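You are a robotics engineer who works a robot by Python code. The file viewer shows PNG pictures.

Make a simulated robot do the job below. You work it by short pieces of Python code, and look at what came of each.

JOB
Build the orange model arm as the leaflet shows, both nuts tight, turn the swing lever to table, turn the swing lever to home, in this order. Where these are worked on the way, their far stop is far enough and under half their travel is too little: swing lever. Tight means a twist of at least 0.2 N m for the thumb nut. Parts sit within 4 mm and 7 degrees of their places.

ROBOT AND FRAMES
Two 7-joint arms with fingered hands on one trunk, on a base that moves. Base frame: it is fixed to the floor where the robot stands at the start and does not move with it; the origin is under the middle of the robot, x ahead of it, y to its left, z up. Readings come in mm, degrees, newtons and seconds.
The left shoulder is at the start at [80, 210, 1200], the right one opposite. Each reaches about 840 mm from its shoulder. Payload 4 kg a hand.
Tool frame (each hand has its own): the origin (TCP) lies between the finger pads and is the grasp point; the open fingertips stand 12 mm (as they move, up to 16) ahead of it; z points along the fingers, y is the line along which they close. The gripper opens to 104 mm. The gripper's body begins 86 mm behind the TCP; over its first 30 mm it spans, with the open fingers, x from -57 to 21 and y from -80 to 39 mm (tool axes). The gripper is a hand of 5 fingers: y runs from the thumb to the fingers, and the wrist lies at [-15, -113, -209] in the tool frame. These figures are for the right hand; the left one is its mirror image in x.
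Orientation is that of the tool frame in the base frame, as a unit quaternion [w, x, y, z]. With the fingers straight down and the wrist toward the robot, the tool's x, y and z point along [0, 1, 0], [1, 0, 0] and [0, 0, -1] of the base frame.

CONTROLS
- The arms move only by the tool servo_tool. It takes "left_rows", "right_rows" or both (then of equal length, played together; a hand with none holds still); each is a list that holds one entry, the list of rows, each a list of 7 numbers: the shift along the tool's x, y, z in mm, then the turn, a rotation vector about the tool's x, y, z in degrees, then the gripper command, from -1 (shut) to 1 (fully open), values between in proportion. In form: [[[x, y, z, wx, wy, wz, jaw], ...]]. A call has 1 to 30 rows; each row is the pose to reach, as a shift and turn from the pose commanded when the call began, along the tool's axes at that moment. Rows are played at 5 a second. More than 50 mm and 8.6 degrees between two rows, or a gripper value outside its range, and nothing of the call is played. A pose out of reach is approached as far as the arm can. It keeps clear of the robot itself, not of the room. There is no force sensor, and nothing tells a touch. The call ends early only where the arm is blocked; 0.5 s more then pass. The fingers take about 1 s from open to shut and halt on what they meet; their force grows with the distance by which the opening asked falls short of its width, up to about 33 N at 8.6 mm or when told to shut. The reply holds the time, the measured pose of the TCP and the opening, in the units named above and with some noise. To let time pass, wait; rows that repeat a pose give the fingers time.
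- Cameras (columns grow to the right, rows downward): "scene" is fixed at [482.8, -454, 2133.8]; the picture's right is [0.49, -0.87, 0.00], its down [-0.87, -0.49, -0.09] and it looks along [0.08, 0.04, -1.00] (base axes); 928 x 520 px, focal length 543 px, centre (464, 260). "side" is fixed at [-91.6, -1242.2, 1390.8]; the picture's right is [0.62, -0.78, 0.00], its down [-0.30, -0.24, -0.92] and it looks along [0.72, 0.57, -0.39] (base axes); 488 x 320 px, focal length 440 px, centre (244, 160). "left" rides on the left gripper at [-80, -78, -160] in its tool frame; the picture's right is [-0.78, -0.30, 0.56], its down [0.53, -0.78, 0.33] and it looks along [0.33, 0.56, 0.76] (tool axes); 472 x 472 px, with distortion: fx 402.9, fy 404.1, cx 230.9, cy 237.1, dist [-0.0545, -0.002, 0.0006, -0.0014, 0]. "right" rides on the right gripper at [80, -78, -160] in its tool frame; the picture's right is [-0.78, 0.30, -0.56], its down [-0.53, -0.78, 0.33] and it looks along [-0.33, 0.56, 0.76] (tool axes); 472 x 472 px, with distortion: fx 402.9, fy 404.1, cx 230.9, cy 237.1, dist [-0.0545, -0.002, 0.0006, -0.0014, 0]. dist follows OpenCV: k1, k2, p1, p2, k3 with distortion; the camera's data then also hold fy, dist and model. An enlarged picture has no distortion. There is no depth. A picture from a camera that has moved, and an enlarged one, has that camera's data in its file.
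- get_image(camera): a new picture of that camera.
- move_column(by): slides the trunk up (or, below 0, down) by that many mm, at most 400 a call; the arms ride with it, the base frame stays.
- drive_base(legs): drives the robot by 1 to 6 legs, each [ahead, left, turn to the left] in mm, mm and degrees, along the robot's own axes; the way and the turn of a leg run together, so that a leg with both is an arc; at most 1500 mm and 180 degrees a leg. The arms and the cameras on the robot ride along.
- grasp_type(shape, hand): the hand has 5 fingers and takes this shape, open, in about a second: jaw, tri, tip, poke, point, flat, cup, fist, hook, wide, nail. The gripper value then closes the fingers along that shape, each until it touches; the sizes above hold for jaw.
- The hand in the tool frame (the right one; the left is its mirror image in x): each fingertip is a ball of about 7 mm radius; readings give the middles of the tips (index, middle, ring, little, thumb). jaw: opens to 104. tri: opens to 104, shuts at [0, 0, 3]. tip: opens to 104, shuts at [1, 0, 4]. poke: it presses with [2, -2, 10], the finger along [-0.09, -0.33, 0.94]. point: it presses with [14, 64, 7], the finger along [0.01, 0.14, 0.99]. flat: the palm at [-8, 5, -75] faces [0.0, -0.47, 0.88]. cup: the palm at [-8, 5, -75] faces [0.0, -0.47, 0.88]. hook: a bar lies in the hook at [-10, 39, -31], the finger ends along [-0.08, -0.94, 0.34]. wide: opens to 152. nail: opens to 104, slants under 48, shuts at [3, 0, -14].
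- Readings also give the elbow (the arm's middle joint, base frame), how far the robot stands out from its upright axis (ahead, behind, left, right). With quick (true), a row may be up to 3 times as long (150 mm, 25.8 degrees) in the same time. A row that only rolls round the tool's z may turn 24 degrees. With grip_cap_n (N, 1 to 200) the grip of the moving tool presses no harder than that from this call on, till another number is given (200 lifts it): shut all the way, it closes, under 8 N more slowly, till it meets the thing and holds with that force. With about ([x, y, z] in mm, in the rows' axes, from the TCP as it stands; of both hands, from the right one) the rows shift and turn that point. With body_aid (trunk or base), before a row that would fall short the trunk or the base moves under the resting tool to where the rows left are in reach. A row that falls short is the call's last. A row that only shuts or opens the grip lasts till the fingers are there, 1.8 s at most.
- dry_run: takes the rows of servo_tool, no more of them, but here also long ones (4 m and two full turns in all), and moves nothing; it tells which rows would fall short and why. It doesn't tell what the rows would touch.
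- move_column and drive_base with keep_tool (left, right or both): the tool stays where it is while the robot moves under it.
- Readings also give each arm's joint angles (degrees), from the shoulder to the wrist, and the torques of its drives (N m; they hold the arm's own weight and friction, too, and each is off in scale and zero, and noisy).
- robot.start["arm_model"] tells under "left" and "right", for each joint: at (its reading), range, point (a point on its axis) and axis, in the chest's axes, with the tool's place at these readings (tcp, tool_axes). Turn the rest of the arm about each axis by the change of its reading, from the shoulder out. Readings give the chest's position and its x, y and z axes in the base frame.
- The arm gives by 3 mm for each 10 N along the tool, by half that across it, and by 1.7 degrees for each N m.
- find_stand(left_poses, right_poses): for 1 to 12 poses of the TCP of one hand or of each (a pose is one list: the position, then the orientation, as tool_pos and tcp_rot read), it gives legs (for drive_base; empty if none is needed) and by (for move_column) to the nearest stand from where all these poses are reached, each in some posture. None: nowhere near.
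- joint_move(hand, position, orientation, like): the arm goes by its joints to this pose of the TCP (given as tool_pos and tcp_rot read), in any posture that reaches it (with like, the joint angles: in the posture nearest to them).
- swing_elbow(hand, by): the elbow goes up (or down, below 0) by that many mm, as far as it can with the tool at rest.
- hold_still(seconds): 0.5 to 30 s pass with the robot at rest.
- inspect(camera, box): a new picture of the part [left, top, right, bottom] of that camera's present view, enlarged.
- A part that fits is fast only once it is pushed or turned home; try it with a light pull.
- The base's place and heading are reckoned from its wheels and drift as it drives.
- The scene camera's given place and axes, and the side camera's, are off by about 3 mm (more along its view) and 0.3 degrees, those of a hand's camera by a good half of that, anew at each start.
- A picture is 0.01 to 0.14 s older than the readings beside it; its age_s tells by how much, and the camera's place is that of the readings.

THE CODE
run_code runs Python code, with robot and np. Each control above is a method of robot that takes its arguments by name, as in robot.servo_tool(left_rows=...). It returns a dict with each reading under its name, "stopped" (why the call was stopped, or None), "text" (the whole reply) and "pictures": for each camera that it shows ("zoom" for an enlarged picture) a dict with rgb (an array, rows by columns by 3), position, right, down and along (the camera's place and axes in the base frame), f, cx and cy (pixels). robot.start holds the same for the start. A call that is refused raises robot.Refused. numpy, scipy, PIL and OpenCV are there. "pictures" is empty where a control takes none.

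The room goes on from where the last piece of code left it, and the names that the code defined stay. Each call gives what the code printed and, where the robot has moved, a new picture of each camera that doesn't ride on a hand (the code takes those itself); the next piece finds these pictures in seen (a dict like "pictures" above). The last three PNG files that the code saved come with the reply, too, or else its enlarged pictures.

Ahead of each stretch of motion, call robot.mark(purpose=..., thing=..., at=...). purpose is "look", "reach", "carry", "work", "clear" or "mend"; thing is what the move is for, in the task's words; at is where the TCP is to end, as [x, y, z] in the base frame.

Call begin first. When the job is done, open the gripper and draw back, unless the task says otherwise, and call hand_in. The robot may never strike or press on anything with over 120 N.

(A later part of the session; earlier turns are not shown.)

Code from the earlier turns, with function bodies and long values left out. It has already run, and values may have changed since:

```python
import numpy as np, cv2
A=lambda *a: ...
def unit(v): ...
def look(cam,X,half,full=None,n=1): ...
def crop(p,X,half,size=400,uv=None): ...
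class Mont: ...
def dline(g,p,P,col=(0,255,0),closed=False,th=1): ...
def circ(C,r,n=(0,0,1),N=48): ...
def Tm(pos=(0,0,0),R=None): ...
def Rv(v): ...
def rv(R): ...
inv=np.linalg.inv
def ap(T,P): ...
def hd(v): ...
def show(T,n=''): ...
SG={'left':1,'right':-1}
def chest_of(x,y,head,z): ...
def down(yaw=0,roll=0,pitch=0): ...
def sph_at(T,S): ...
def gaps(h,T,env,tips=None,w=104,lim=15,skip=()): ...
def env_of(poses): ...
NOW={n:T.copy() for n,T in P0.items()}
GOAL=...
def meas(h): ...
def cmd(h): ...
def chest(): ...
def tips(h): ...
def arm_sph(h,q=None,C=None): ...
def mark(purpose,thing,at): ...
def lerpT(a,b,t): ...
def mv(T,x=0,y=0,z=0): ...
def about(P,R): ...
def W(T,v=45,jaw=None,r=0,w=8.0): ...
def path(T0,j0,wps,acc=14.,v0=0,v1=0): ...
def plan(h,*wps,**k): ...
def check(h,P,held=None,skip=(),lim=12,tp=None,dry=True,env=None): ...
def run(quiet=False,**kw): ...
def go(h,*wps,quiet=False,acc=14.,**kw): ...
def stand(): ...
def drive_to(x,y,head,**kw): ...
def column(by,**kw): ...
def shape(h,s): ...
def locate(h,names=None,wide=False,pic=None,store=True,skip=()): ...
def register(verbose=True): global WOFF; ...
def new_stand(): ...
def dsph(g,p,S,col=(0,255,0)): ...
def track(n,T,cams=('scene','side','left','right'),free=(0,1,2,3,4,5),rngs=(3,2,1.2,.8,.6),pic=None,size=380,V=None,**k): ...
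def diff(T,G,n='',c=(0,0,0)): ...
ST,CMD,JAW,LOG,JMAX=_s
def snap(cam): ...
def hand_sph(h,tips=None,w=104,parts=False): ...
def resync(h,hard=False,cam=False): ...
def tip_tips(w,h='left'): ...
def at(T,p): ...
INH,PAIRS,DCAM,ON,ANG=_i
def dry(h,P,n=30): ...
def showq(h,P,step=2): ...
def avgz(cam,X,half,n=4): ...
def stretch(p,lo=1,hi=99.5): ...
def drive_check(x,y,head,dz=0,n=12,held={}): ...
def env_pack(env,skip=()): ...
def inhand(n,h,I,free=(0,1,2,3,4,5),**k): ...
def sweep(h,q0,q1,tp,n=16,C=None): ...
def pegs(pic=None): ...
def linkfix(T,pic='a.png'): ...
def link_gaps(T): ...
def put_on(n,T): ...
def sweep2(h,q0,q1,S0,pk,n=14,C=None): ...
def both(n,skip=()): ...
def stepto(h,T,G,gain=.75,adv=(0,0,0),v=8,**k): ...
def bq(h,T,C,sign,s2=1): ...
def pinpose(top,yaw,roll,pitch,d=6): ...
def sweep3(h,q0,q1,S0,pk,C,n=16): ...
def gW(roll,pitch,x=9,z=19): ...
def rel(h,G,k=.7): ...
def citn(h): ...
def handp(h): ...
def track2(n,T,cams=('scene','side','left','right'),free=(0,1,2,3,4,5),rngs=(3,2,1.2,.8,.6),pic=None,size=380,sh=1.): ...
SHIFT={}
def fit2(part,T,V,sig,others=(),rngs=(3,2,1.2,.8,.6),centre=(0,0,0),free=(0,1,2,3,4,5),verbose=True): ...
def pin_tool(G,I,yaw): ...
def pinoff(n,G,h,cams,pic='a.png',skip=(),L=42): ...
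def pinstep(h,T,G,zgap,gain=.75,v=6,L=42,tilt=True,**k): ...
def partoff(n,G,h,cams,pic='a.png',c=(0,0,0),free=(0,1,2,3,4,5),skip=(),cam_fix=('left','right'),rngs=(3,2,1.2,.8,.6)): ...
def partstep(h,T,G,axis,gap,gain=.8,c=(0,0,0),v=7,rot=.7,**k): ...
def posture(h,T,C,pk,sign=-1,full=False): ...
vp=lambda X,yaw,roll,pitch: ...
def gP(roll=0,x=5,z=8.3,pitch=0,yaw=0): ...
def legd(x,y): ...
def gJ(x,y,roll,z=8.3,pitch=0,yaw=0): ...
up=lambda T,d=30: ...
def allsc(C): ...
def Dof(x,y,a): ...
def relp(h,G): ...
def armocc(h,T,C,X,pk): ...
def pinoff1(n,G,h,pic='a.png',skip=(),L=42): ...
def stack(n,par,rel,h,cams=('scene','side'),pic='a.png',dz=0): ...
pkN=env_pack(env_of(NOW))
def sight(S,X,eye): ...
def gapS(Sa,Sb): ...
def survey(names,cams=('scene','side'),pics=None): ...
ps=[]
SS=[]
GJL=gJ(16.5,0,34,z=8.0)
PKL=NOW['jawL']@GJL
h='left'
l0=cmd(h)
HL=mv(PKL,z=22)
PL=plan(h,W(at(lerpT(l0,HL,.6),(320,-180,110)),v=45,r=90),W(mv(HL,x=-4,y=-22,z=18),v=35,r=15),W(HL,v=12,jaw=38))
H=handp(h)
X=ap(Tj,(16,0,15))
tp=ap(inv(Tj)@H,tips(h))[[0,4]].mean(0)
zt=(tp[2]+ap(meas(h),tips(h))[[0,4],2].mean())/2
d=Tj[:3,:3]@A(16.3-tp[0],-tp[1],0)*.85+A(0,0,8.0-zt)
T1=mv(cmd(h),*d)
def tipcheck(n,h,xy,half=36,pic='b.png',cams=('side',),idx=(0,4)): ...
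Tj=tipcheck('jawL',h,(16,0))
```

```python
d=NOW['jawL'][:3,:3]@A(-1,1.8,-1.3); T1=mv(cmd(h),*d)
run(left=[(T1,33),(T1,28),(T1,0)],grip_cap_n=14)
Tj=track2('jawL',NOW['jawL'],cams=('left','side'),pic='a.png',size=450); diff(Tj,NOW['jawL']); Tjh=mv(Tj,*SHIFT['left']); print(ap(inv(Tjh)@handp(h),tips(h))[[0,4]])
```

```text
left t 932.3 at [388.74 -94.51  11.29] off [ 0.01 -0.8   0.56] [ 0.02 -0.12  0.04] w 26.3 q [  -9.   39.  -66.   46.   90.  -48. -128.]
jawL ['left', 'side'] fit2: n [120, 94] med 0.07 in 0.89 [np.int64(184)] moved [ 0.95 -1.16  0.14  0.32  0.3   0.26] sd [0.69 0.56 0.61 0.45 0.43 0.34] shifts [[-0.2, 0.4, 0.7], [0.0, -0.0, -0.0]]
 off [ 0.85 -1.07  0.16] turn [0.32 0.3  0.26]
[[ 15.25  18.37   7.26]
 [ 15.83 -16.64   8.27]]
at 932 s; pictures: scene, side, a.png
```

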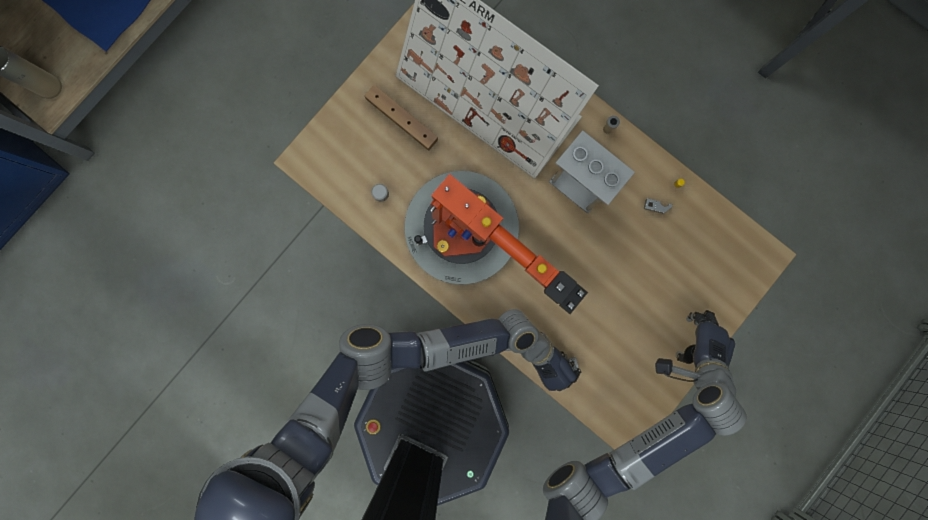

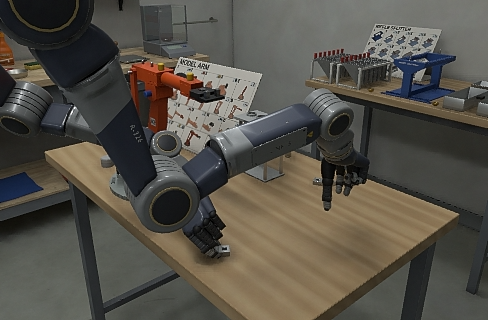

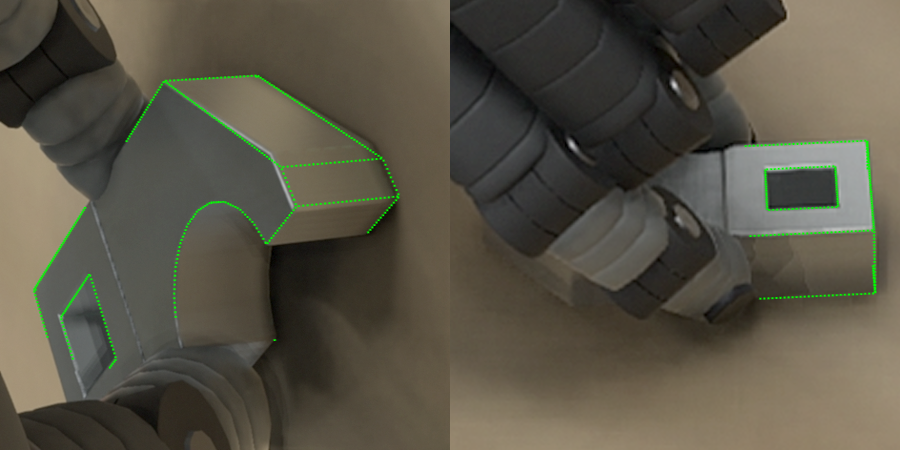

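```python
INH['jawL']=inv(handp(h))@Tjh; NOW['jawL']=Tj
c0=cmd(h); T1=mv(c0,x=0,y=-35,z=55)
mark('carry','gripper jaw',GOAL['jawL']@inv(INH['jawL']))
P=plan(h,W(mv(c0,y=-3,z=14),v=9,r=8),W(T1,v=20),acc=8.)
check(h,P,held=('jawL',INH['jawL']),lim=45)
run(left=P); resync(h)
NOW['jawL']=handp(h)@INH['jawL']
Tj=track2('jawL',NOW['jawL'],cams=('left','side'),pic='a.png',size=450); diff(mv(Tj,*SHIFT['left']),NOW['jawL']); show(Tj); INH['jawL']=inv(handp(h))@mv(Tj,*SHIFT['left']); NOW['jawL']=Tj
GJ=GOAL['jawL']; PUL=GJ@inv(INH['jawL']); HU=GJ@Tm((0,0,16+15))@inv(INH['jawL']); c0=cmd(h)
PC=plan(h,W(at(lerpT(c0,HU,.35),(380,-145,285)),v=36,r=80,w=7),W(at(lerpT(c0,HU,.88),(318,-22,368)),v=34,r=35,w=7),W(HU,v=13),acc=8.)
check(h,PC,held=('jawL',INH['jawL']),lim=45); showq(h,PC,3); print(dry(h,PC+[(mv(PUL,z=-5),0)]))
```

```text
left 6 rows; margin 44 end q [   2.   39.  -76.   66.   81.  -49. -111.] gaps {'table/tip': (4.6, 0), 'wrist/wrist': (39.9, 0), 'table/held': (4.3, 0), 'grip/wrist': (37.7, 1)}
  dry: every row is in reach
left t 933.9 at [ 389.45 -125.02   67.87] off [0.72 3.69 2.13] [ 0.04 -0.01  0.07] w 21.6 q [   2.   38.  -74.   67.   78.  -50. -110.]
jawL ['left', 'side'] fit2: n [132, 127] med 0.09 in 0.92 [np.int64(218)] moved [ 0.36  0.55 -2.32  1.64  1.07 -0.19] sd [0.72 0.54 0.58 0.44 0.43 0.29] shifts [[-0.1, 0.5, 0.7], [0.0, -0.0, -0.0]]
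 off [ 0.18  1.2  -1.33] turn [ 1.64  1.07 -0.19]
 pos [ 399.84 -112.37   55.  ] ypr [-126.84    0.62   -2.38]
left 23 rows; margin 17 end q [-26.  92. -96.  56.  44. -98.  53.] gaps {'other arm': (28.2, 13), 'grip/held': (16.6, 22), 'grip/tip': (17.4, 22), 'wrist/held': (21.9, 22), 'wrist/tip': (36.7, 22)}
  dry: every row is in reach
   [ 389. -128.   70.] [   2   38  -73   67   78  -50 -109] 63
   [ 387. -132.  126.] [  7  35 -73  83  58 -51 -84] 64
   [ 382. -139.  224.] [  4  41 -75 102  33 -61 -38] 45
   [ 371. -125.  287.] [ -4  56 -75 106  23 -76  -4] 39
   [354. -93. 320.] [ -9  74 -81 100  27 -86  23] 29
   [335. -56. 345.] [-15  88 -88  87  37 -92  40] 23
   [312. -16. 359.] [-22  95 -94  69  45 -97  50] 18
   [290.  10. 342.] [-25  92 -96  57  44 -98  53] 17
every row is in reach
at 934 s; pictures: scene, side, a.png
```

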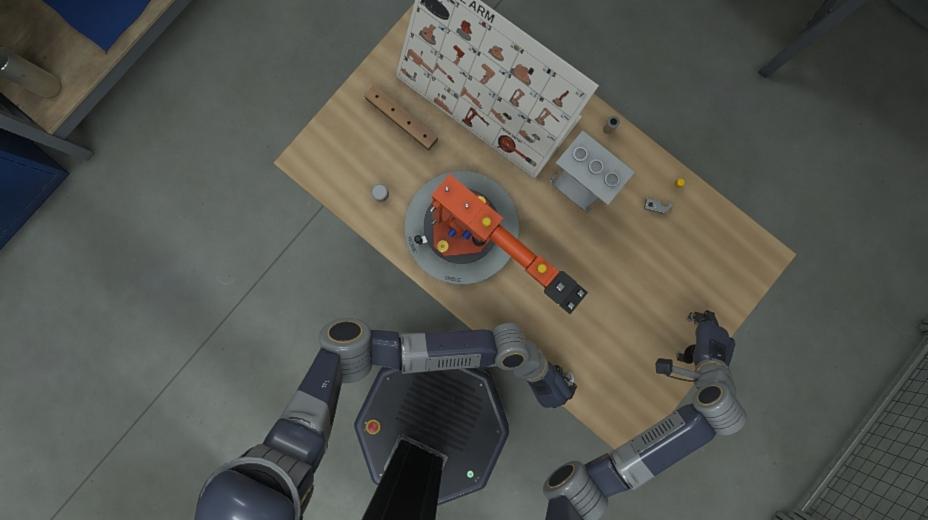

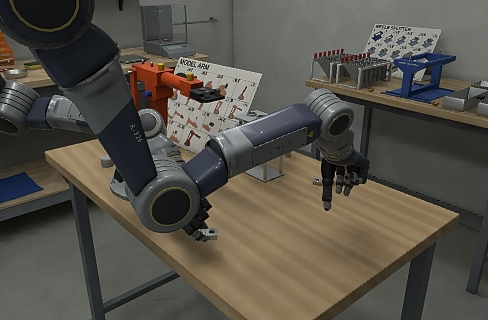

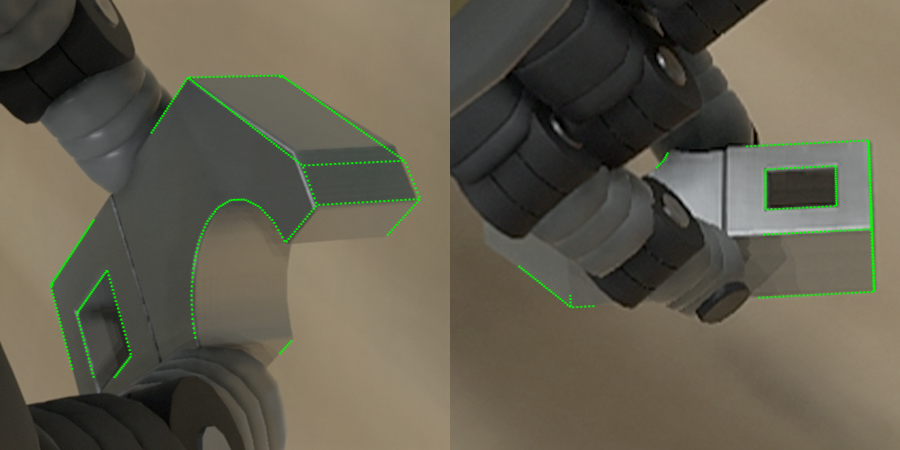

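```python
print(tips(h)[[0,4]],ap(inv(INH['jawL']),tips(h))[[0,4]])
X=ap(Tj,(16,0,8)); H=handp(h); Hs=mv(H,*(-SHIFT['left']))
Mont([stretch(crop(avgz('side',X,26,6),X,24,560)),stretch(crop(avgz('left',X,30,4),X,28,560))],2,'a.png',lambda g,p,i:[dline(g,p,circ(c_,7,unit(c_-p['position'])),(255,0,255),True) for c_ in ap((Hs,H)[i],tips(h))[[0,4]]],.8)
```

```text
[[ -1.1  16.8   4.1]
 [ -0.5 -18.1   2.9]] [[ 16.08  18.03   8.34]
 [ 16.32 -16.89   8.29]]
at 934 s; pictures: a.png
```

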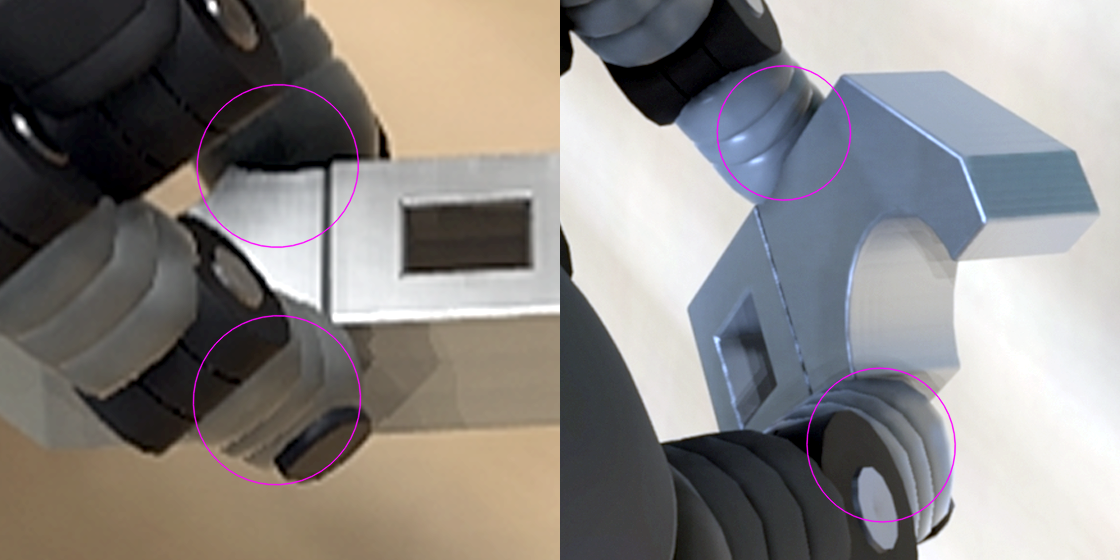

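```python
run(left=PC); resync(h)
Tj=partoff('jawL',GJ,h,('scene','side','left'),cam_fix=('left',)); print(ap(inv(mv(Tj,*SHIFT['left']))@handp(h),tips(h))[[0,4]])
```

```text
left t 939.0 at [289.13  13.48 340.8 ] off [0.72 1.27 0.11] [ 0.29 -0.06 -0.08] w 21.4 q [ -33.   69.  -47.   58.   -8. -106.   30.]
left sees ['base', 'turn', 'grip', 'foot', 'jawR', 'elbow', 'A2', 'motor', 'link'] n 2766 med 0.18 in 0.76 delta [-0.69  0.98  0.2   0.06  0.05 -0.  ] sd [0.2  0.08 0.17 0.02 0.03 0.02]
  used [-0.64  0.96  0.25  0.06  0.05 -0.01] hand shift [-0.46  0.71  0.05]
jawL ['scene', 'side', 'left'] fit2: n [112, 110, 130] med 0.12 in 0.90 [np.int64(302)] moved [-0.13  0.3  -0.32  0.14  0.08 -0.33] sd [0.2  0.19 0.21 0.57 0.25 0.32] shifts [[0.1, 0.1, 0.0], [-0.1, -0.1, -0.0], [0.0, -0.0, -0.0]]
  off [ 1.39  2.33 29.33] turn [ 0.56 -0.15 -0.39]
[[ 16.07  17.73   8.63]
 [ 16.5  -17.19   8.68]]
at 939 s; pictures: scene, side, a.png
```

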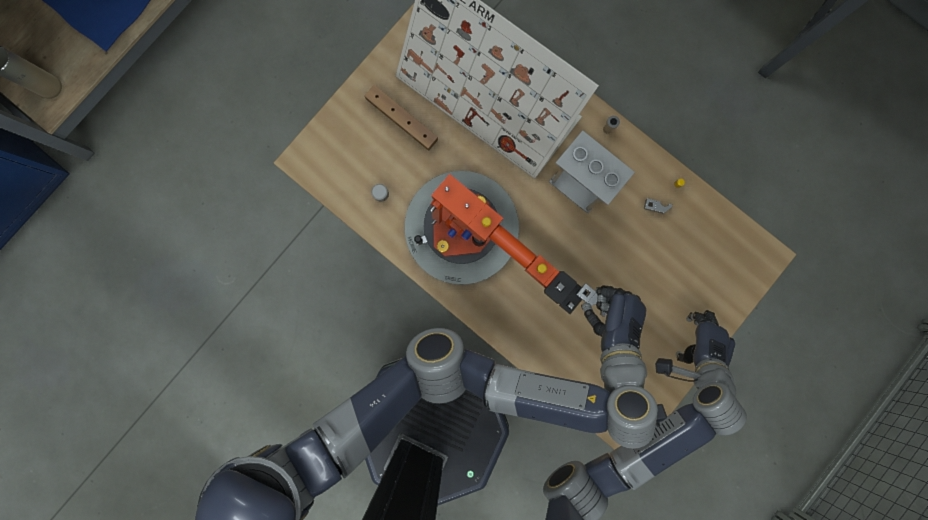

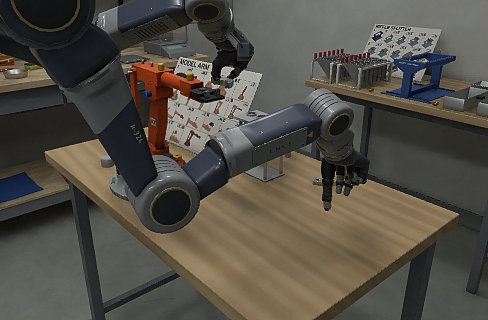

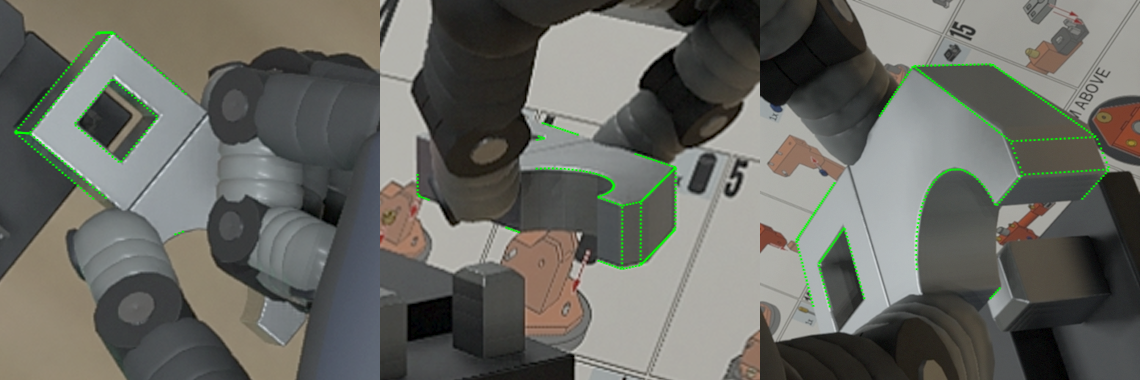

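```python
INH['jawL']=inv(handp(h))@mv(Tj,*SHIFT['left'])
partstep(h,Tj,GJ,2,15.9+2.5,.75,v=6); resync(h)
Tj=partoff('jawL',GJ,h,('scene','side','left'),cam_fix=('left',))
Tg=track2('grip',NOW['grip'],cams=('scene','side','left'),sh=.4); diff(Tg,NOW['grip'],c=(35,14,23))
```

```text
left t 940.0 at [287.24  11.01 328.7 ] off [-0.08 -0.62 -1.25] [ 0.1   0.24 -0.53] w 22.2 q [ -33.   67.  -48.   58.   -8. -106.   30.]
left sees ['base', 'turn', 'foot', 'grip', 'jawR', 'A2', 'elbow', 'link', 'motor'] n 2719 med 0.19 in 0.76 delta [-0.22 -1.   -0.32 -0.05  0.04 -0.03] sd [0.21 0.08 0.17 0.03 0.04 0.03]
  used [-0.21 -0.99 -0.31 -0.06  0.03 -0.02] hand shift [-0.12 -0.85 -0.39]
jawL ['scene', 'side', 'left'] fit2: n [119, 100, 126] med 0.11 in 0.90 [np.int64(289)] moved [0.39 0.12 0.04 3.81 0.09 2.85] sd [0.2  0.2  0.22 0.57 0.29 0.33] shifts [[0.1, 0.1, 0.0], [-0.1, -0.1, -0.0], [-0.1, -0.2, 0.0]]
  off [-0.17 -0.84 18.12] turn [3.55 0.37 2.54]
grip ['scene', 'side', 'left'] fit2: n [394, 385, 228] med 0.13 in 0.79 [np.int64(738)] moved [-0.06  0.04  0.01  0.07 -0.04  0.02] sd [0.2  0.17 0.2  0.17 0.12 0.13] shifts [[0.1, 0.1, 0.0], [-0.1, -0.2, -0.1], [-0.1, 0.2, 0.1]]
 off [-0.07  0.04  0.04] turn [ 0.07 -0.04  0.02]
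at 940 s; pictures: scene, side, a.png
```

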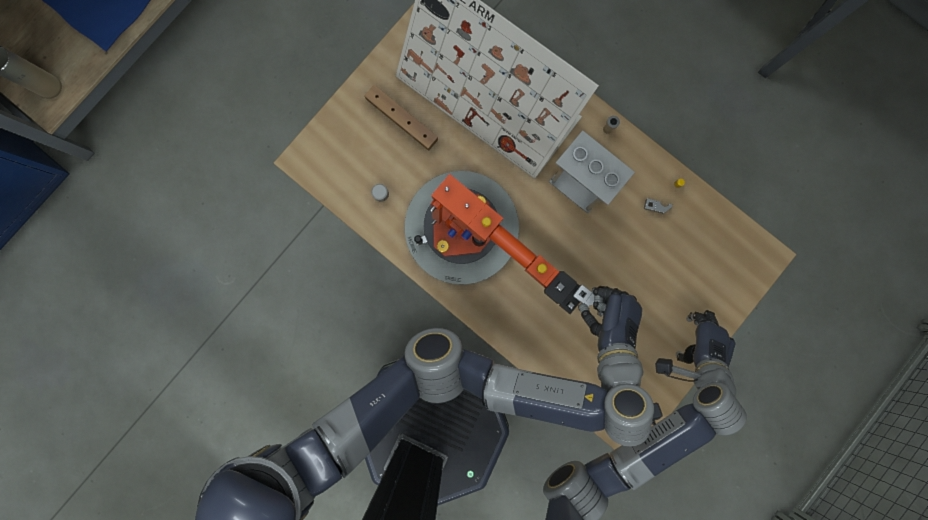

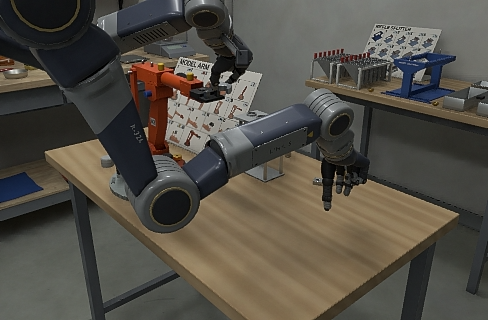

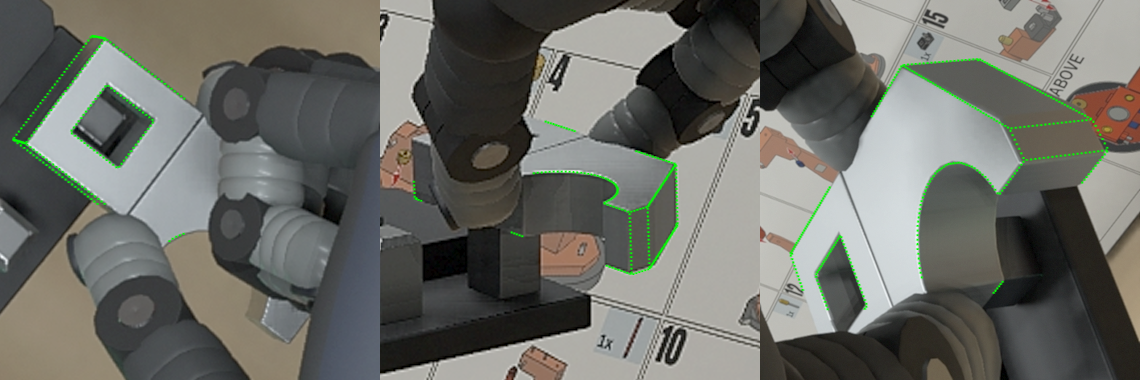

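```python
mark('work','gripper jaw',PUL)
D=inv(GJ)@Tj; a=rv(Tj[:3,:3]@GJ[:3,:3].T); ax=GJ[:3,2]
c1=Tm(GJ[:3,:3]@A(-D[0,3]*.7,-D[1,3]*.7,0))@about(ap(Tj,(0,0,0)),Rv(-a*.55))@cmd(h)
go(h,W(mv(c1,*(-ax*1.2)),v=2),W(mv(c1,*(-ax*9)),v=3))
RJL=Tm((35,14,7.6))
Tp,Tj=stack('jawL','grip',RJL,h); print(ap(inv(mv(Tj,*SHIFT['left']))@handp(h),tips(h))[[0,4]])
```

```text
left t 941.2 at [287.86  11.54 320.1 ] off [ 0.85 -0.44 -0.46] [-0.23 -0.18  0.04] w 21.9 q [ -33.   67.  -46.   57.   -7. -105.   29.]
grip ['scene', 'side'] fit2: n [386, 339] med 0.14 in 0.80 [np.int64(540)] moved [-0.18 -0.31 -0.02  0.16 -0.03 -0.67] sd [0.2  0.18 0.22 0.2  0.15 0.16] shifts [[0.1, 0.1, 0.0], [-0.1, -0.1, -0.0]]
jawL ['scene', 'side', 'left'] fit2: n [110, 108, 118] med 0.11 in 0.90 [np.int64(285)] moved [-0.47 -0.05  0.08  2.17  0.78  0.53] sd [0.21 0.2  0.24 0.55 0.33 0.22] shifts [[0.1, 0.1, 0.0], [-0.1, -0.1, -0.0], [-0.1, -0.2, 0.2]]
  parent moved [-0.02 -0.54  0.03] turn [ 0.16 -0.03 -0.67] | part off seat [ 0.07 -0.34  9.93] turn [-0.41  0.45 -0.16]
[[ 16.09  17.7    8.79]
 [ 16.12 -17.2    8.84]]
at 941 s; pictures: scene, side, a.png
```

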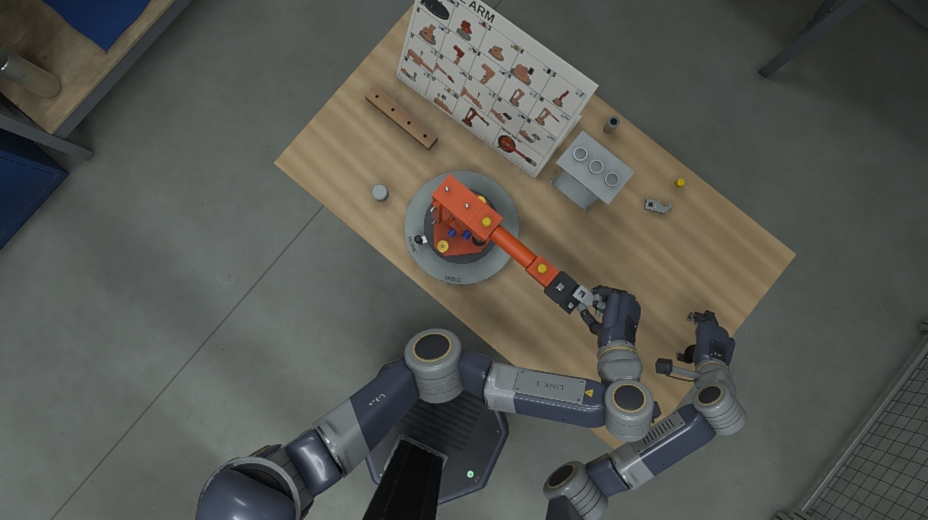

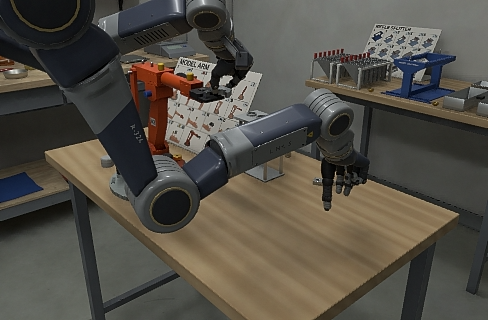

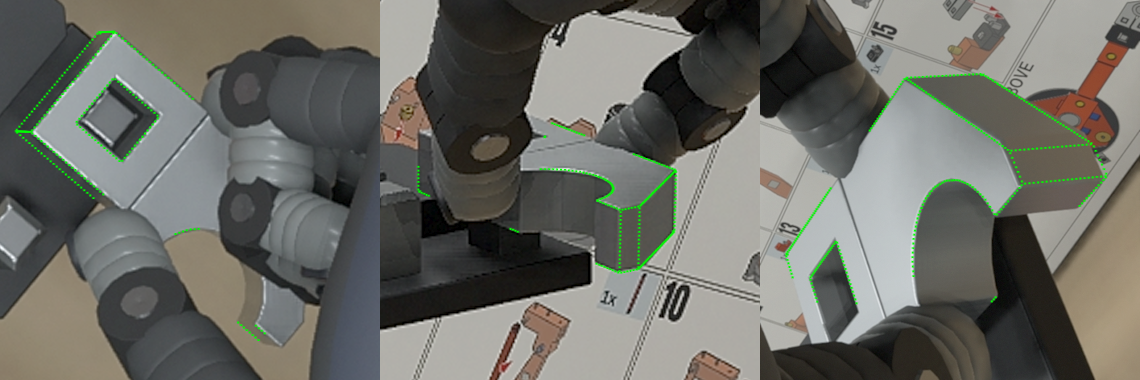

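```python
c1=mv(cmd(h),0,.5,0); Cseat=mv(c1,*(-ax*9.9))
go(h,W(mv(c1,*(-ax*8)),v=4),W(mv(c1,*(-ax*13)),v=2.5))
Tp,Tj=stack('jawL','grip',RJL,h,dz=-2); print(ap(inv(mv(Tj,*SHIFT['left']))@handp(h),tips(h))[[0,4]])
```

```text
left t 942.7 at [287.73  11.12 308.1 ] off [ 1.36 -1.4   0.53] [-0.23 -0.18  0.04] w 22.0 q [ -32.   66.  -47.   57.   -8. -104.   29.]
grip ['scene', 'side'] fit2: n [432, 287] med 0.12 in 0.78 [np.int64(528)] moved [ 0.15  0.14  1.45  0.05  2.75 -1.12] sd [0.19 0.18 0.22 0.25 0.18 0.13] shifts [[0.1, 0.1, 0.0], [-0.1, -0.1, -0.0]]
jawL ['scene', 'side', 'left'] fit2: n [103, 104, 109] med 0.10 in 0.89 [np.int64(268)] moved [-0.68  0.98  1.18  2.47  2.83  0.41] sd [0.21 0.21 0.25 0.61 0.34 0.26] shifts [[0.1, 0.1, 0.0], [-0.1, -0.1, 0.0], [-0.1, -1.3, -0.9]]
  parent moved [ 0.19 -0.25 -1.51] turn [ 0.05  2.75 -1.12] | part off seat [-0.36 -0.13 -0.14] turn [-0.07 -0.35  0.13]
[[ 16.16  17.77   8.6 ]
 [ 16.05 -17.53   8.9 ]]
at 943 s; pictures: scene, side, a.png
```

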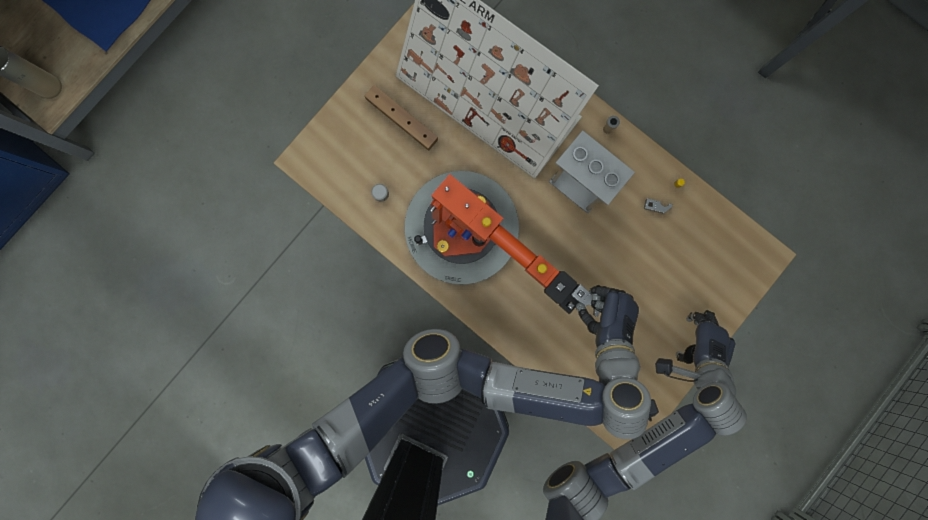

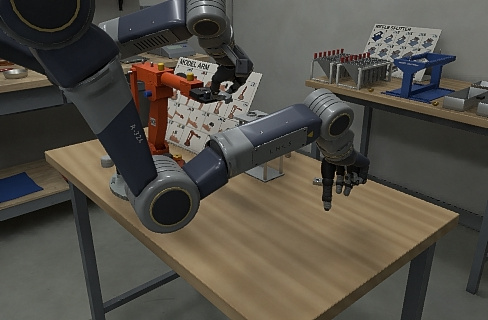

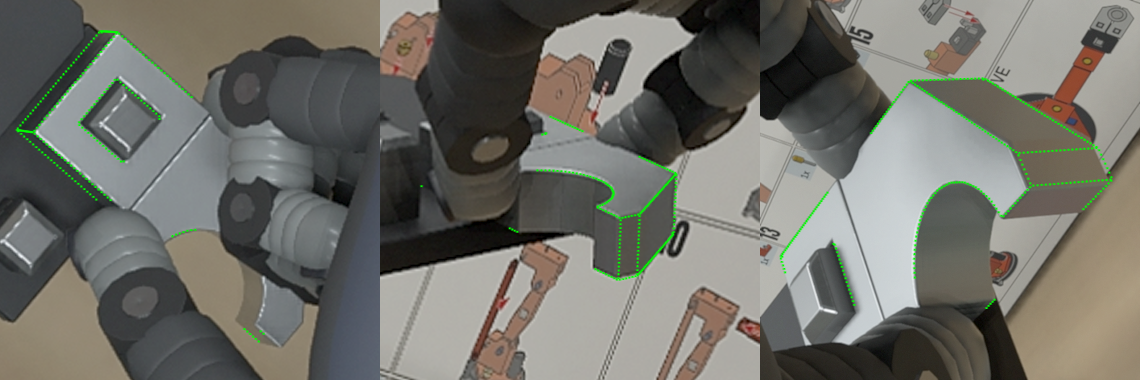

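```python
put_on('jawL',NOW['grip']@RJL); pkN=env_pack(env_of(NOW))
h='left'; c0=cmd(h); c1=mv(c0,z=2.6); LP=Tm((-150,-235,270),down(5))
PL=[(c1,0),(c1,27),(c1,33)]+path(c1,33,[W(mv(c1,x=14,z=40),v=20,r=22),W(at(lerpT(c1,LP,.3),(190,-150,365)),v=45,r=100),W(LP,v=45)])
check(h,PL,tp=lambda j:tip_tips(max(j,24),h),lim=30); showq(h,PL,3)
Tr=track2('jawR',NOW['jawR'],cams=('scene',),free=(0,1,5)); diff(Tr,NOW['jawR']); NOW['jawR']=Tr
st=stand(); fw=st[:2,0]; a0=hd(fw)-90
for roll in (0,8,15):
    g=gJ(31.9,-4.8,roll,z=8.0); print(roll,gaps('right',GOAL['jawR']@g,env_of({k:v for k,v in NOW.items() if k!='jawL'}),tip_tips(21,'right'),lim=25),posture('right',up(GOAL['jawR']@g),chest_of(*st[:2,3],a0,1460),pkN,full=True))
    for f in (150,180):
        print('   fwd',f,[ (z,posture('right',Tr@g,chest_of(*(st[:2,3]+fw*f),a0,z),pkN,full=True)[:2]) for z in (1250,1300)])
```

```text
left 20 rows; margin 11 end q [  93.  110. -114.  116.   89.  -24.   14.] gaps {'wrist/tip': (23.7, 0), 'grip/tip': (2.1, 0), 'jawL/tip': (-0.9, 0)}
  dry: every row is in reach
   [286.  13. 310.] [ -28   72  -62   56    8 -104   36] 11
   [289.  13. 316.] [-25  86 -89  55  37 -99  49] 16
   [267. -37. 355.] [ -17  101 -101   74   58 -100   62] 15
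   [ 183. -134.  357.] [   5  108  -96  109   66 -100   80] 15
   [  66. -181.  330.] [ 42 105 -93 131  59 -84  77] 16
   [ -56. -211.  296.] [  82  104 -102  130   58  -49   52] 17
   [-144. -233.  272.] [  94  108 -112  117   85  -26   18] 13
jawR ['scene'] fit2: n [210] med 0.08 in 0.95 [np.int64(195)] moved [ 0.01  0.01 -0.02] sd [0.22 0.23 0.24] shifts [[0.0, 0.0, -0.0]]
 off [0.   0.01 0.  ] turn [ 0.    0.   -0.02]
0 {'grip': (10.4, 'f0')} (np.float64(36.05012606584215), array([  38.,   88., -103.,  108.,   46.,  -76.,   96.]), 100)
   fwd 150 [(1250, (np.float64(42.45129455821839), array([  9.,  46.,   0.,  47.,  14., -60., -24.]))), (1300, (np.float64(34.04301382946095), array([  9.,  46.,   0.,  39.,  16., -51., -27.])))]
   fwd 180 [(1250, (np.float64(52.96462835857793), array([ 41.,  66., -90.,  58.,  62., -41.,  12.]))), (1300, (np.float64(45.571318476880684), array([ 38.,  64., -97.,  51.,  67., -32.,  10.])))]
8 {'grip': (11.8, 'f0')} (np.float64(35.82197160106462), array([  44.,   87., -104.,  111.,   43.,  -67.,   99.]), 100)
   fwd 150 [(1250, (np.float64(37.31236972672824), array([ 13.,  49.,   0.,  42.,  23., -61., -27.]))), (1300, (np.float64(27.940541680480806), array([ 13.,  49.,   0.,  33.,  26., -52., -32.])))]
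   fwd 180 [(1250, (np.float64(48.52612286977501), array([ 13.,  42.,   0.,  54.,  23., -65., -26.]))), (1300, (np.float64(40.60950858517492), array([ 13.,  41.,   0.,  46.,  25., -57., -30.])))]
15 {'grip': (12.9, 'f0')} (np.float64(34.16162077238218), array([-64.,  82., 103., 113., -39., -63., -42.]), 100)
   fwd 150 [(1250, (np.float64(31.3914096367141), array([ 15.,  52.,   0.,  36.,  31., -62., -30.]))), (1300, (np.float64(20.336764393856665), array([ 15.,  53.,   0.,  25.,  34., -53., -36.])))]
   fwd 180 [(1250, (np.float64(43.568267448700844), array([ 16.,  45.,   0.,  49.,  30., -67., -28.]))), (1300, (np.float64(34.820641619557925), array([ 16.,  44.,   0.,  40.,  33., -59., -33.])))]
at 943 s; pictures: scene, side, 4218_zoom.png
```

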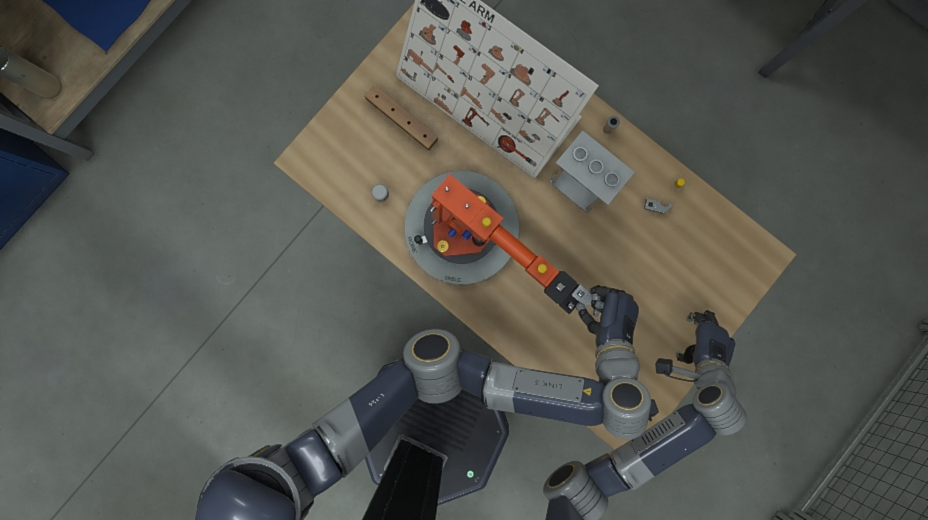

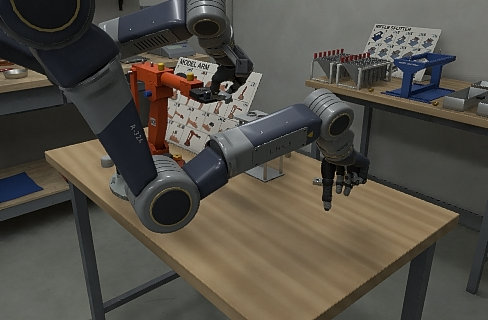

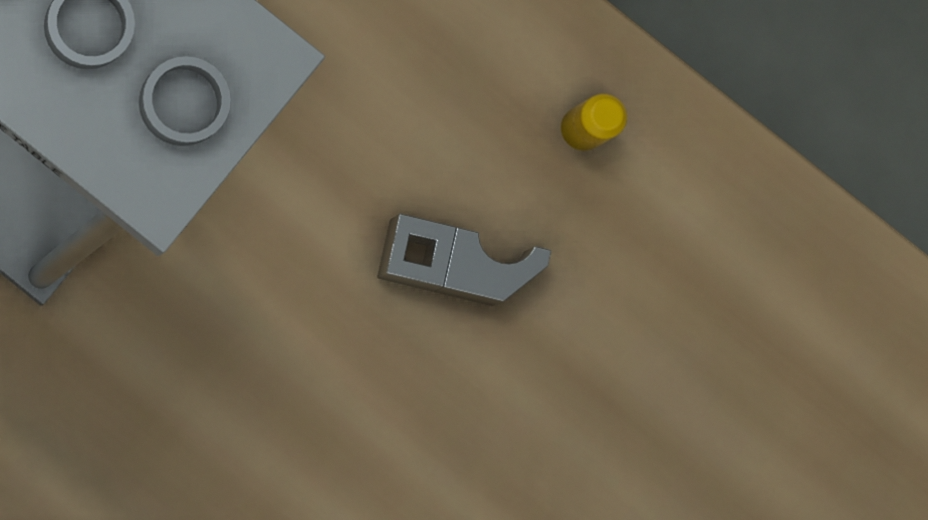

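```python
for LP,vias in [(Tm((-235,-150,205),down(-10)),[Tm((255,-115,325),down(-35,15)),Tm((30,-165,250),down(-60,0))]),
                (Tm((-235,-150,205),down(-10)),[Tm((270,-110,300),down(-40,15)),Tm((60,-160,200),down(-55,0))])]:
    PL=[(c1,0),(c1,27),(c1,33)]+path(c1,33,[W(mv(c1,x=14,z=38),v=20,r=20)]+[W(v_,v=45,r=80) for v_ in vias]+[W(LP,v=45)])
    check(h,PL,tp=lambda j:tip_tips(max(j,24),h),lim=50); showq(h,PL,3)
```

```text
left 23 rows; margin 11 end q [ 76.  53. -64.  78.  70. -73. -37.] gaps {'wrist/tip': (23.7, 0), 'grip/tip': (2.1, 0), 'jawL/tip': (-0.9, 0), 'jawL/f0': (22.0, 7), 'tube/f2': (45.5, 8), 'wrist/f3': (45.2, 9), 'grip/f2': (41.7, 9)}
  dry: every row is in reach
   [286.  13. 310.] [ -28   72  -62   56    8 -104   36] 11
   [289.  13. 317.] [ -25   83  -83   55   31 -100   47] 15
   [284. -33. 340.] [ -12   86  -82   80   39 -100   47] 15
   [ 239. -106.  321.] [ 12  71 -74 109  42 -91  32] 24
   [ 123. -144.  281.] [ 47  54 -72 115  62 -82 -11] 32
   [  -5. -161.  245.] [ 67  51 -70 103  77 -85 -41] 30
   [-132. -156.  222.] [ 76  51 -68  91  74 -80 -41] 31
   [-228. -150.  206.] [ 76  53 -64  79  70 -73 -37] 31
left 24 rows; margin 11 end q [ 79.  59. -73.  78.  76. -67. -35.] gaps {'wrist/tip': (23.7, 0), 'grip/tip': (2.1, 0), 'jawL/tip': (-0.9, 0), 'jawL/f0': (11.5, 7), 'wrist/f3': (31.6, 9), 'grip/f2': (27.7, 9), 'tube/f3': (42.8, 9), 'wrist/palm': (43.6, 10), 'grip/f3': (40.1, 10), 'grip/palm': (46.6, 11)}
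  dry: every row is in reach
   [286.  13. 310.] [ -28   72  -62   56    8 -104   36] 11
   [289.  13. 316.] [ -25   83  -83   55   31 -100   47] 15
   [291. -26. 333.] [-14  85 -82  77  38 -99  46] 16
   [264. -91. 303.] [  7  75 -80 104  41 -86  36] 29
   [ 164. -135.  249.] [ 42  58 -84 114  54 -71   2] 33
   [  42. -156.  206.] [ 67  53 -86 106  73 -70 -33] 40
   [ -89. -155.  203.] [ 78  54 -81  96  77 -71 -37] 29
   [-209. -151.  205.] [ 79  58 -74  82  76 -68 -36] 28
at 943 s; pictures: scene, side
```

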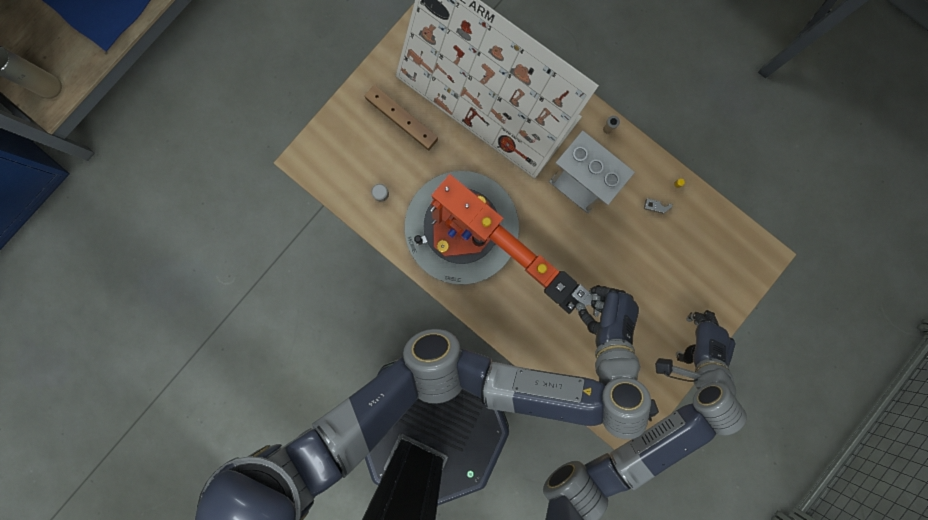

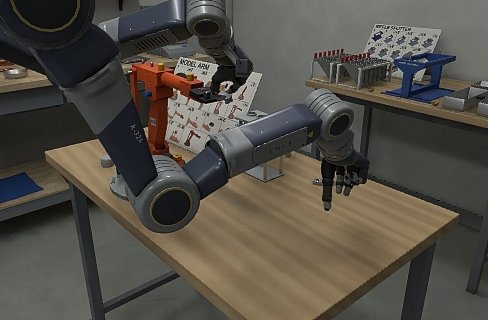

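```python
LP=Tm((-235,-150,205),down(-10))
PL=[(c1,0),(c1,27),(c1,33)]+path(c1,33,[W(mv(c1,x=14,z=42),v=20,r=20),W(Tm((255,-120,335),down(-35,15)),v=45,r=80),W(Tm((30,-165,250),down(-60,0)),v=45,r=80),W(LP,v=45)])
print(dry('left',PL))
GJR=gJ(31.9,-4.8,8,z=8.0); PKR=NOW['jawR']@GJR; Z5=1290; S5=(*(st[:2,3]+fw*178),a0); D5=Dof(*S5); dz5=Z5-ST['chest position'][2]
TRp=inv(D5)@mv(PKR,z=50-dz5); print(S5,TRp[:3,3])
mark('clear','gripper jaw',LP)
run(True,left=PL[:12])
Tg=track2('grip',NOW['grip'],cams=('scene','side')); show(Tg); put_on('grip',Tg)
Tj=track2('jawL',Tg@RJL,cams=('scene','side'),pic='a.png',size=500); D=inv(Tg@RJL)@Tj; print('jaw on plate',D[:3,3],rv(D)); put_on('jawL',Tj)
mark('reach','gripper jaw',PKR)
shape('right','tip')
PR=plan('right',W(TRp,v=25,jaw=34)); check('right',PR,tp=lambda j:tip_tips(j,'right'),lim=50)
run(left=PL[12:],right=PR)
drive_check(*S5,dz=dz5)
```

```text
every row is in reach
(np.float64(256.60635393600813), np.float64(-361.6124672218765), np.float64(14.566326285575713)) [384.75 164.69 143.14]
grip ['scene', 'side'] fit2: n [446, 367] med 0.15 in 0.76 [np.int64(583)] moved [ 0.12 -0.09 -0.28 -0.    2.61 -1.28] sd [0.2  0.19 0.22 0.17 0.17 0.15] shifts [[0.1, 0.1, 0.0], [-0.1, -0.1, -0.0]]
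 pos [233.23  -2.43 293.39] ypr [-1.35  5.41  0.11]
jawL ['scene', 'side'] fit2: n [188, 193] med 0.11 in 0.92 [np.int64(335)] moved [-0.24  0.09 -0.41  0.2   2.83  0.31] sd [0.2  0.19 0.23 0.41 0.25 0.2 ] shifts [[0.1, 0.1, 0.0], [-0.1, -0.1, -0.0]]
jaw on plate [-0.46 -0.01  0.55] [0.1  2.83 0.31]
right tip 91.5 [[1.3, 58.2, 2.0], [-8.8, -2.6, -42.7], [-25.3, -6.8, -56.1], [-37.3, -7.9, -62.3], [1.7, -60.0, 1.9]]
right 8 rows; margin 46 end q [ 11.  43.   4.  55.  20. -68. -27.] gaps {}
  dry: every row is in reach
left t 951.3 at [-234.68 -148.01  204.54] off [ 0.32  1.99 -0.46] [-0.2  -0.06 -0.41] w 32.6 q [ 48.  37. -12.  79.  39. -94. -52.]
right t 951.3 at [384.02 163.15 144.68] off [-0.73 -1.54  1.54] [-0.14 -0.2   0.36] w 31.1 q [ 12.  42.   3.  57.  21. -68. -26.]
left ends at [-279.   25.  123.]
right ends at [341. 335.  64.]
{('right', 'jawL'): (47, 11), ('right', 'grip'): (54, 2), ('right', 'table'): (53, 15), ('right', 'jawR'): (41, 15), ('right', 'ycap'): (52, 15)}
at 951 s; pictures: scene, side, a.png
```

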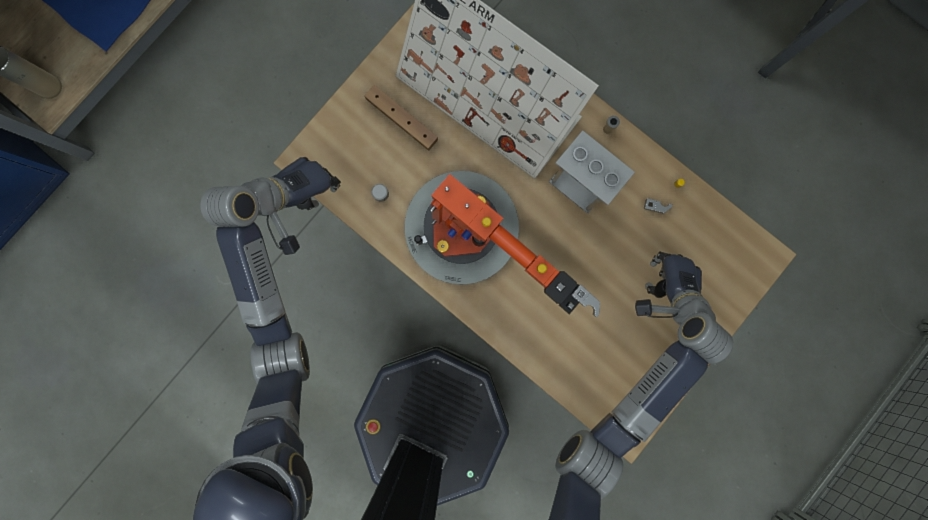

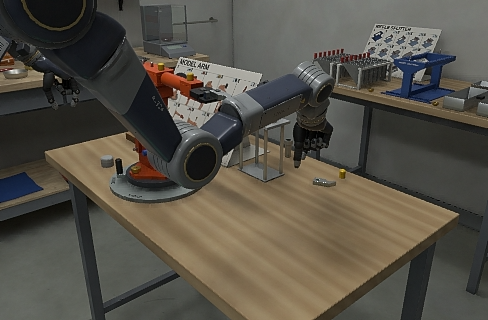

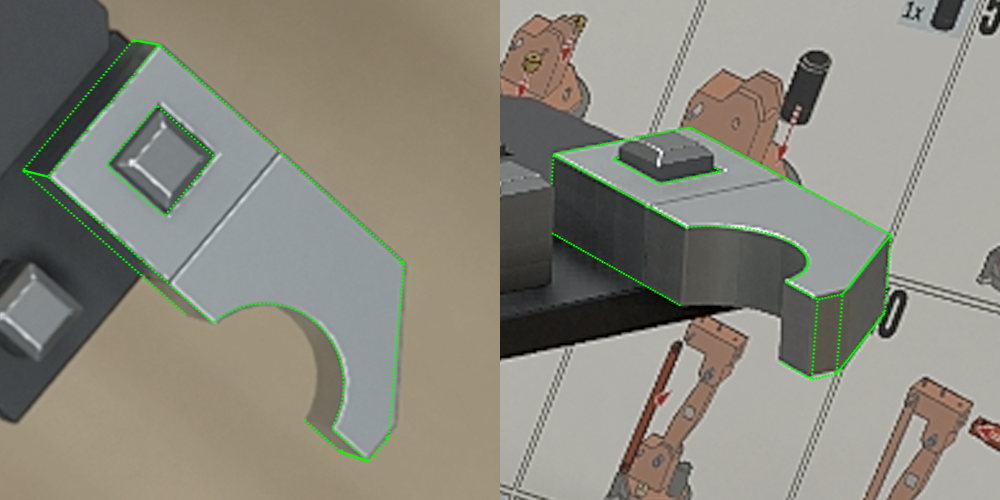

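```python
mark('reach','gripper jaw',PKR)
drive_to(*S5)
new_stand(); DCAM.clear()
locate('left',wide=True); locate('right',wide=True); register(); resync('left',hard=True); resync('right',hard=True)
print(stand()[:2,3],hd(stand()[:3,0])-90)
drive_check(*stand()[:2,3],hd(stand()[:3,0])-90,dz=dz5)
column(Z5-ST['chest position'][2]); resync('left',hard=True); resync('right',hard=True); DCAM.clear()
h='right'; Tj=tipcheck('jawR',h,(32,0),half=55,cams=('side','scene'))
```

```text
drove [177.99  -0.25] -0.10000451789780343 stopped None now [ 260.04 -357.96] 14.46632625653588
nothing seen
right sees ['jawR', 'vial', 'ycap'] n 553 med 0.10 in 0.86 delta [-1.39 -0.1   0.57 -0.19 -0.11  0.1 ] sd [0.17 0.28 0.69 0.44 0.34 0.14]
mount L [ 1.06 -1.23  0.79  0.11 -0.16 -0.38] [0.16 0.15 0.19 0.02 0.02 0.02]
mount R [ 0.37  0.51  1.64 -0.08  0.13  0.06] [0.16 0.15 0.2  0.02 0.02 0.02]
world [-1.42 -0.67 -0.38  0.04  0.02  0.12] stand [-4.58 -1.94  0.05  0.01  0.   -0.08] shift at turntable [-0.56 -0.53  0.04]
  res right 3 [-0.32 -0.79 -0.05  0.03 -0.08  0.13]
  res left 4 [-0.18 -0.22  0.61 -0.01 -0.03  0.02]
  res right 4 [ 1.92  0.17  0.29 -0.25 -0.41  0.2 ]
  res right 5 [-0.01 -0.12  0.51 -0.2  -0.12 -0.03]
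[ 260.23 -357.93] 14.586986401865815
left ends at [-281.   23.  123.]
right ends at [337. 336.  62.]
{('right', 'jawL'): (47, 0), ('right', 'jawR'): (39, 15), ('right', 'table'): (51, 15), ('right', 'ycap'): (50, 15)}
column None [242.8, -540.2, 1290.6]
jawR ['right'] fit: n [194] med 0.09 in 0.82 moved [-0.63  1.26 -0.02] sd [0.09 0.08 0.25] 
 tips by camera [[28.1, 18.8, 62.5], [28.8, -29.3, 63.4]]  by readings [[28.8, 19.9, 60.6], [29.3, -28.2, 61.6]]
at 955 s; pictures: scene, side, b.png
```

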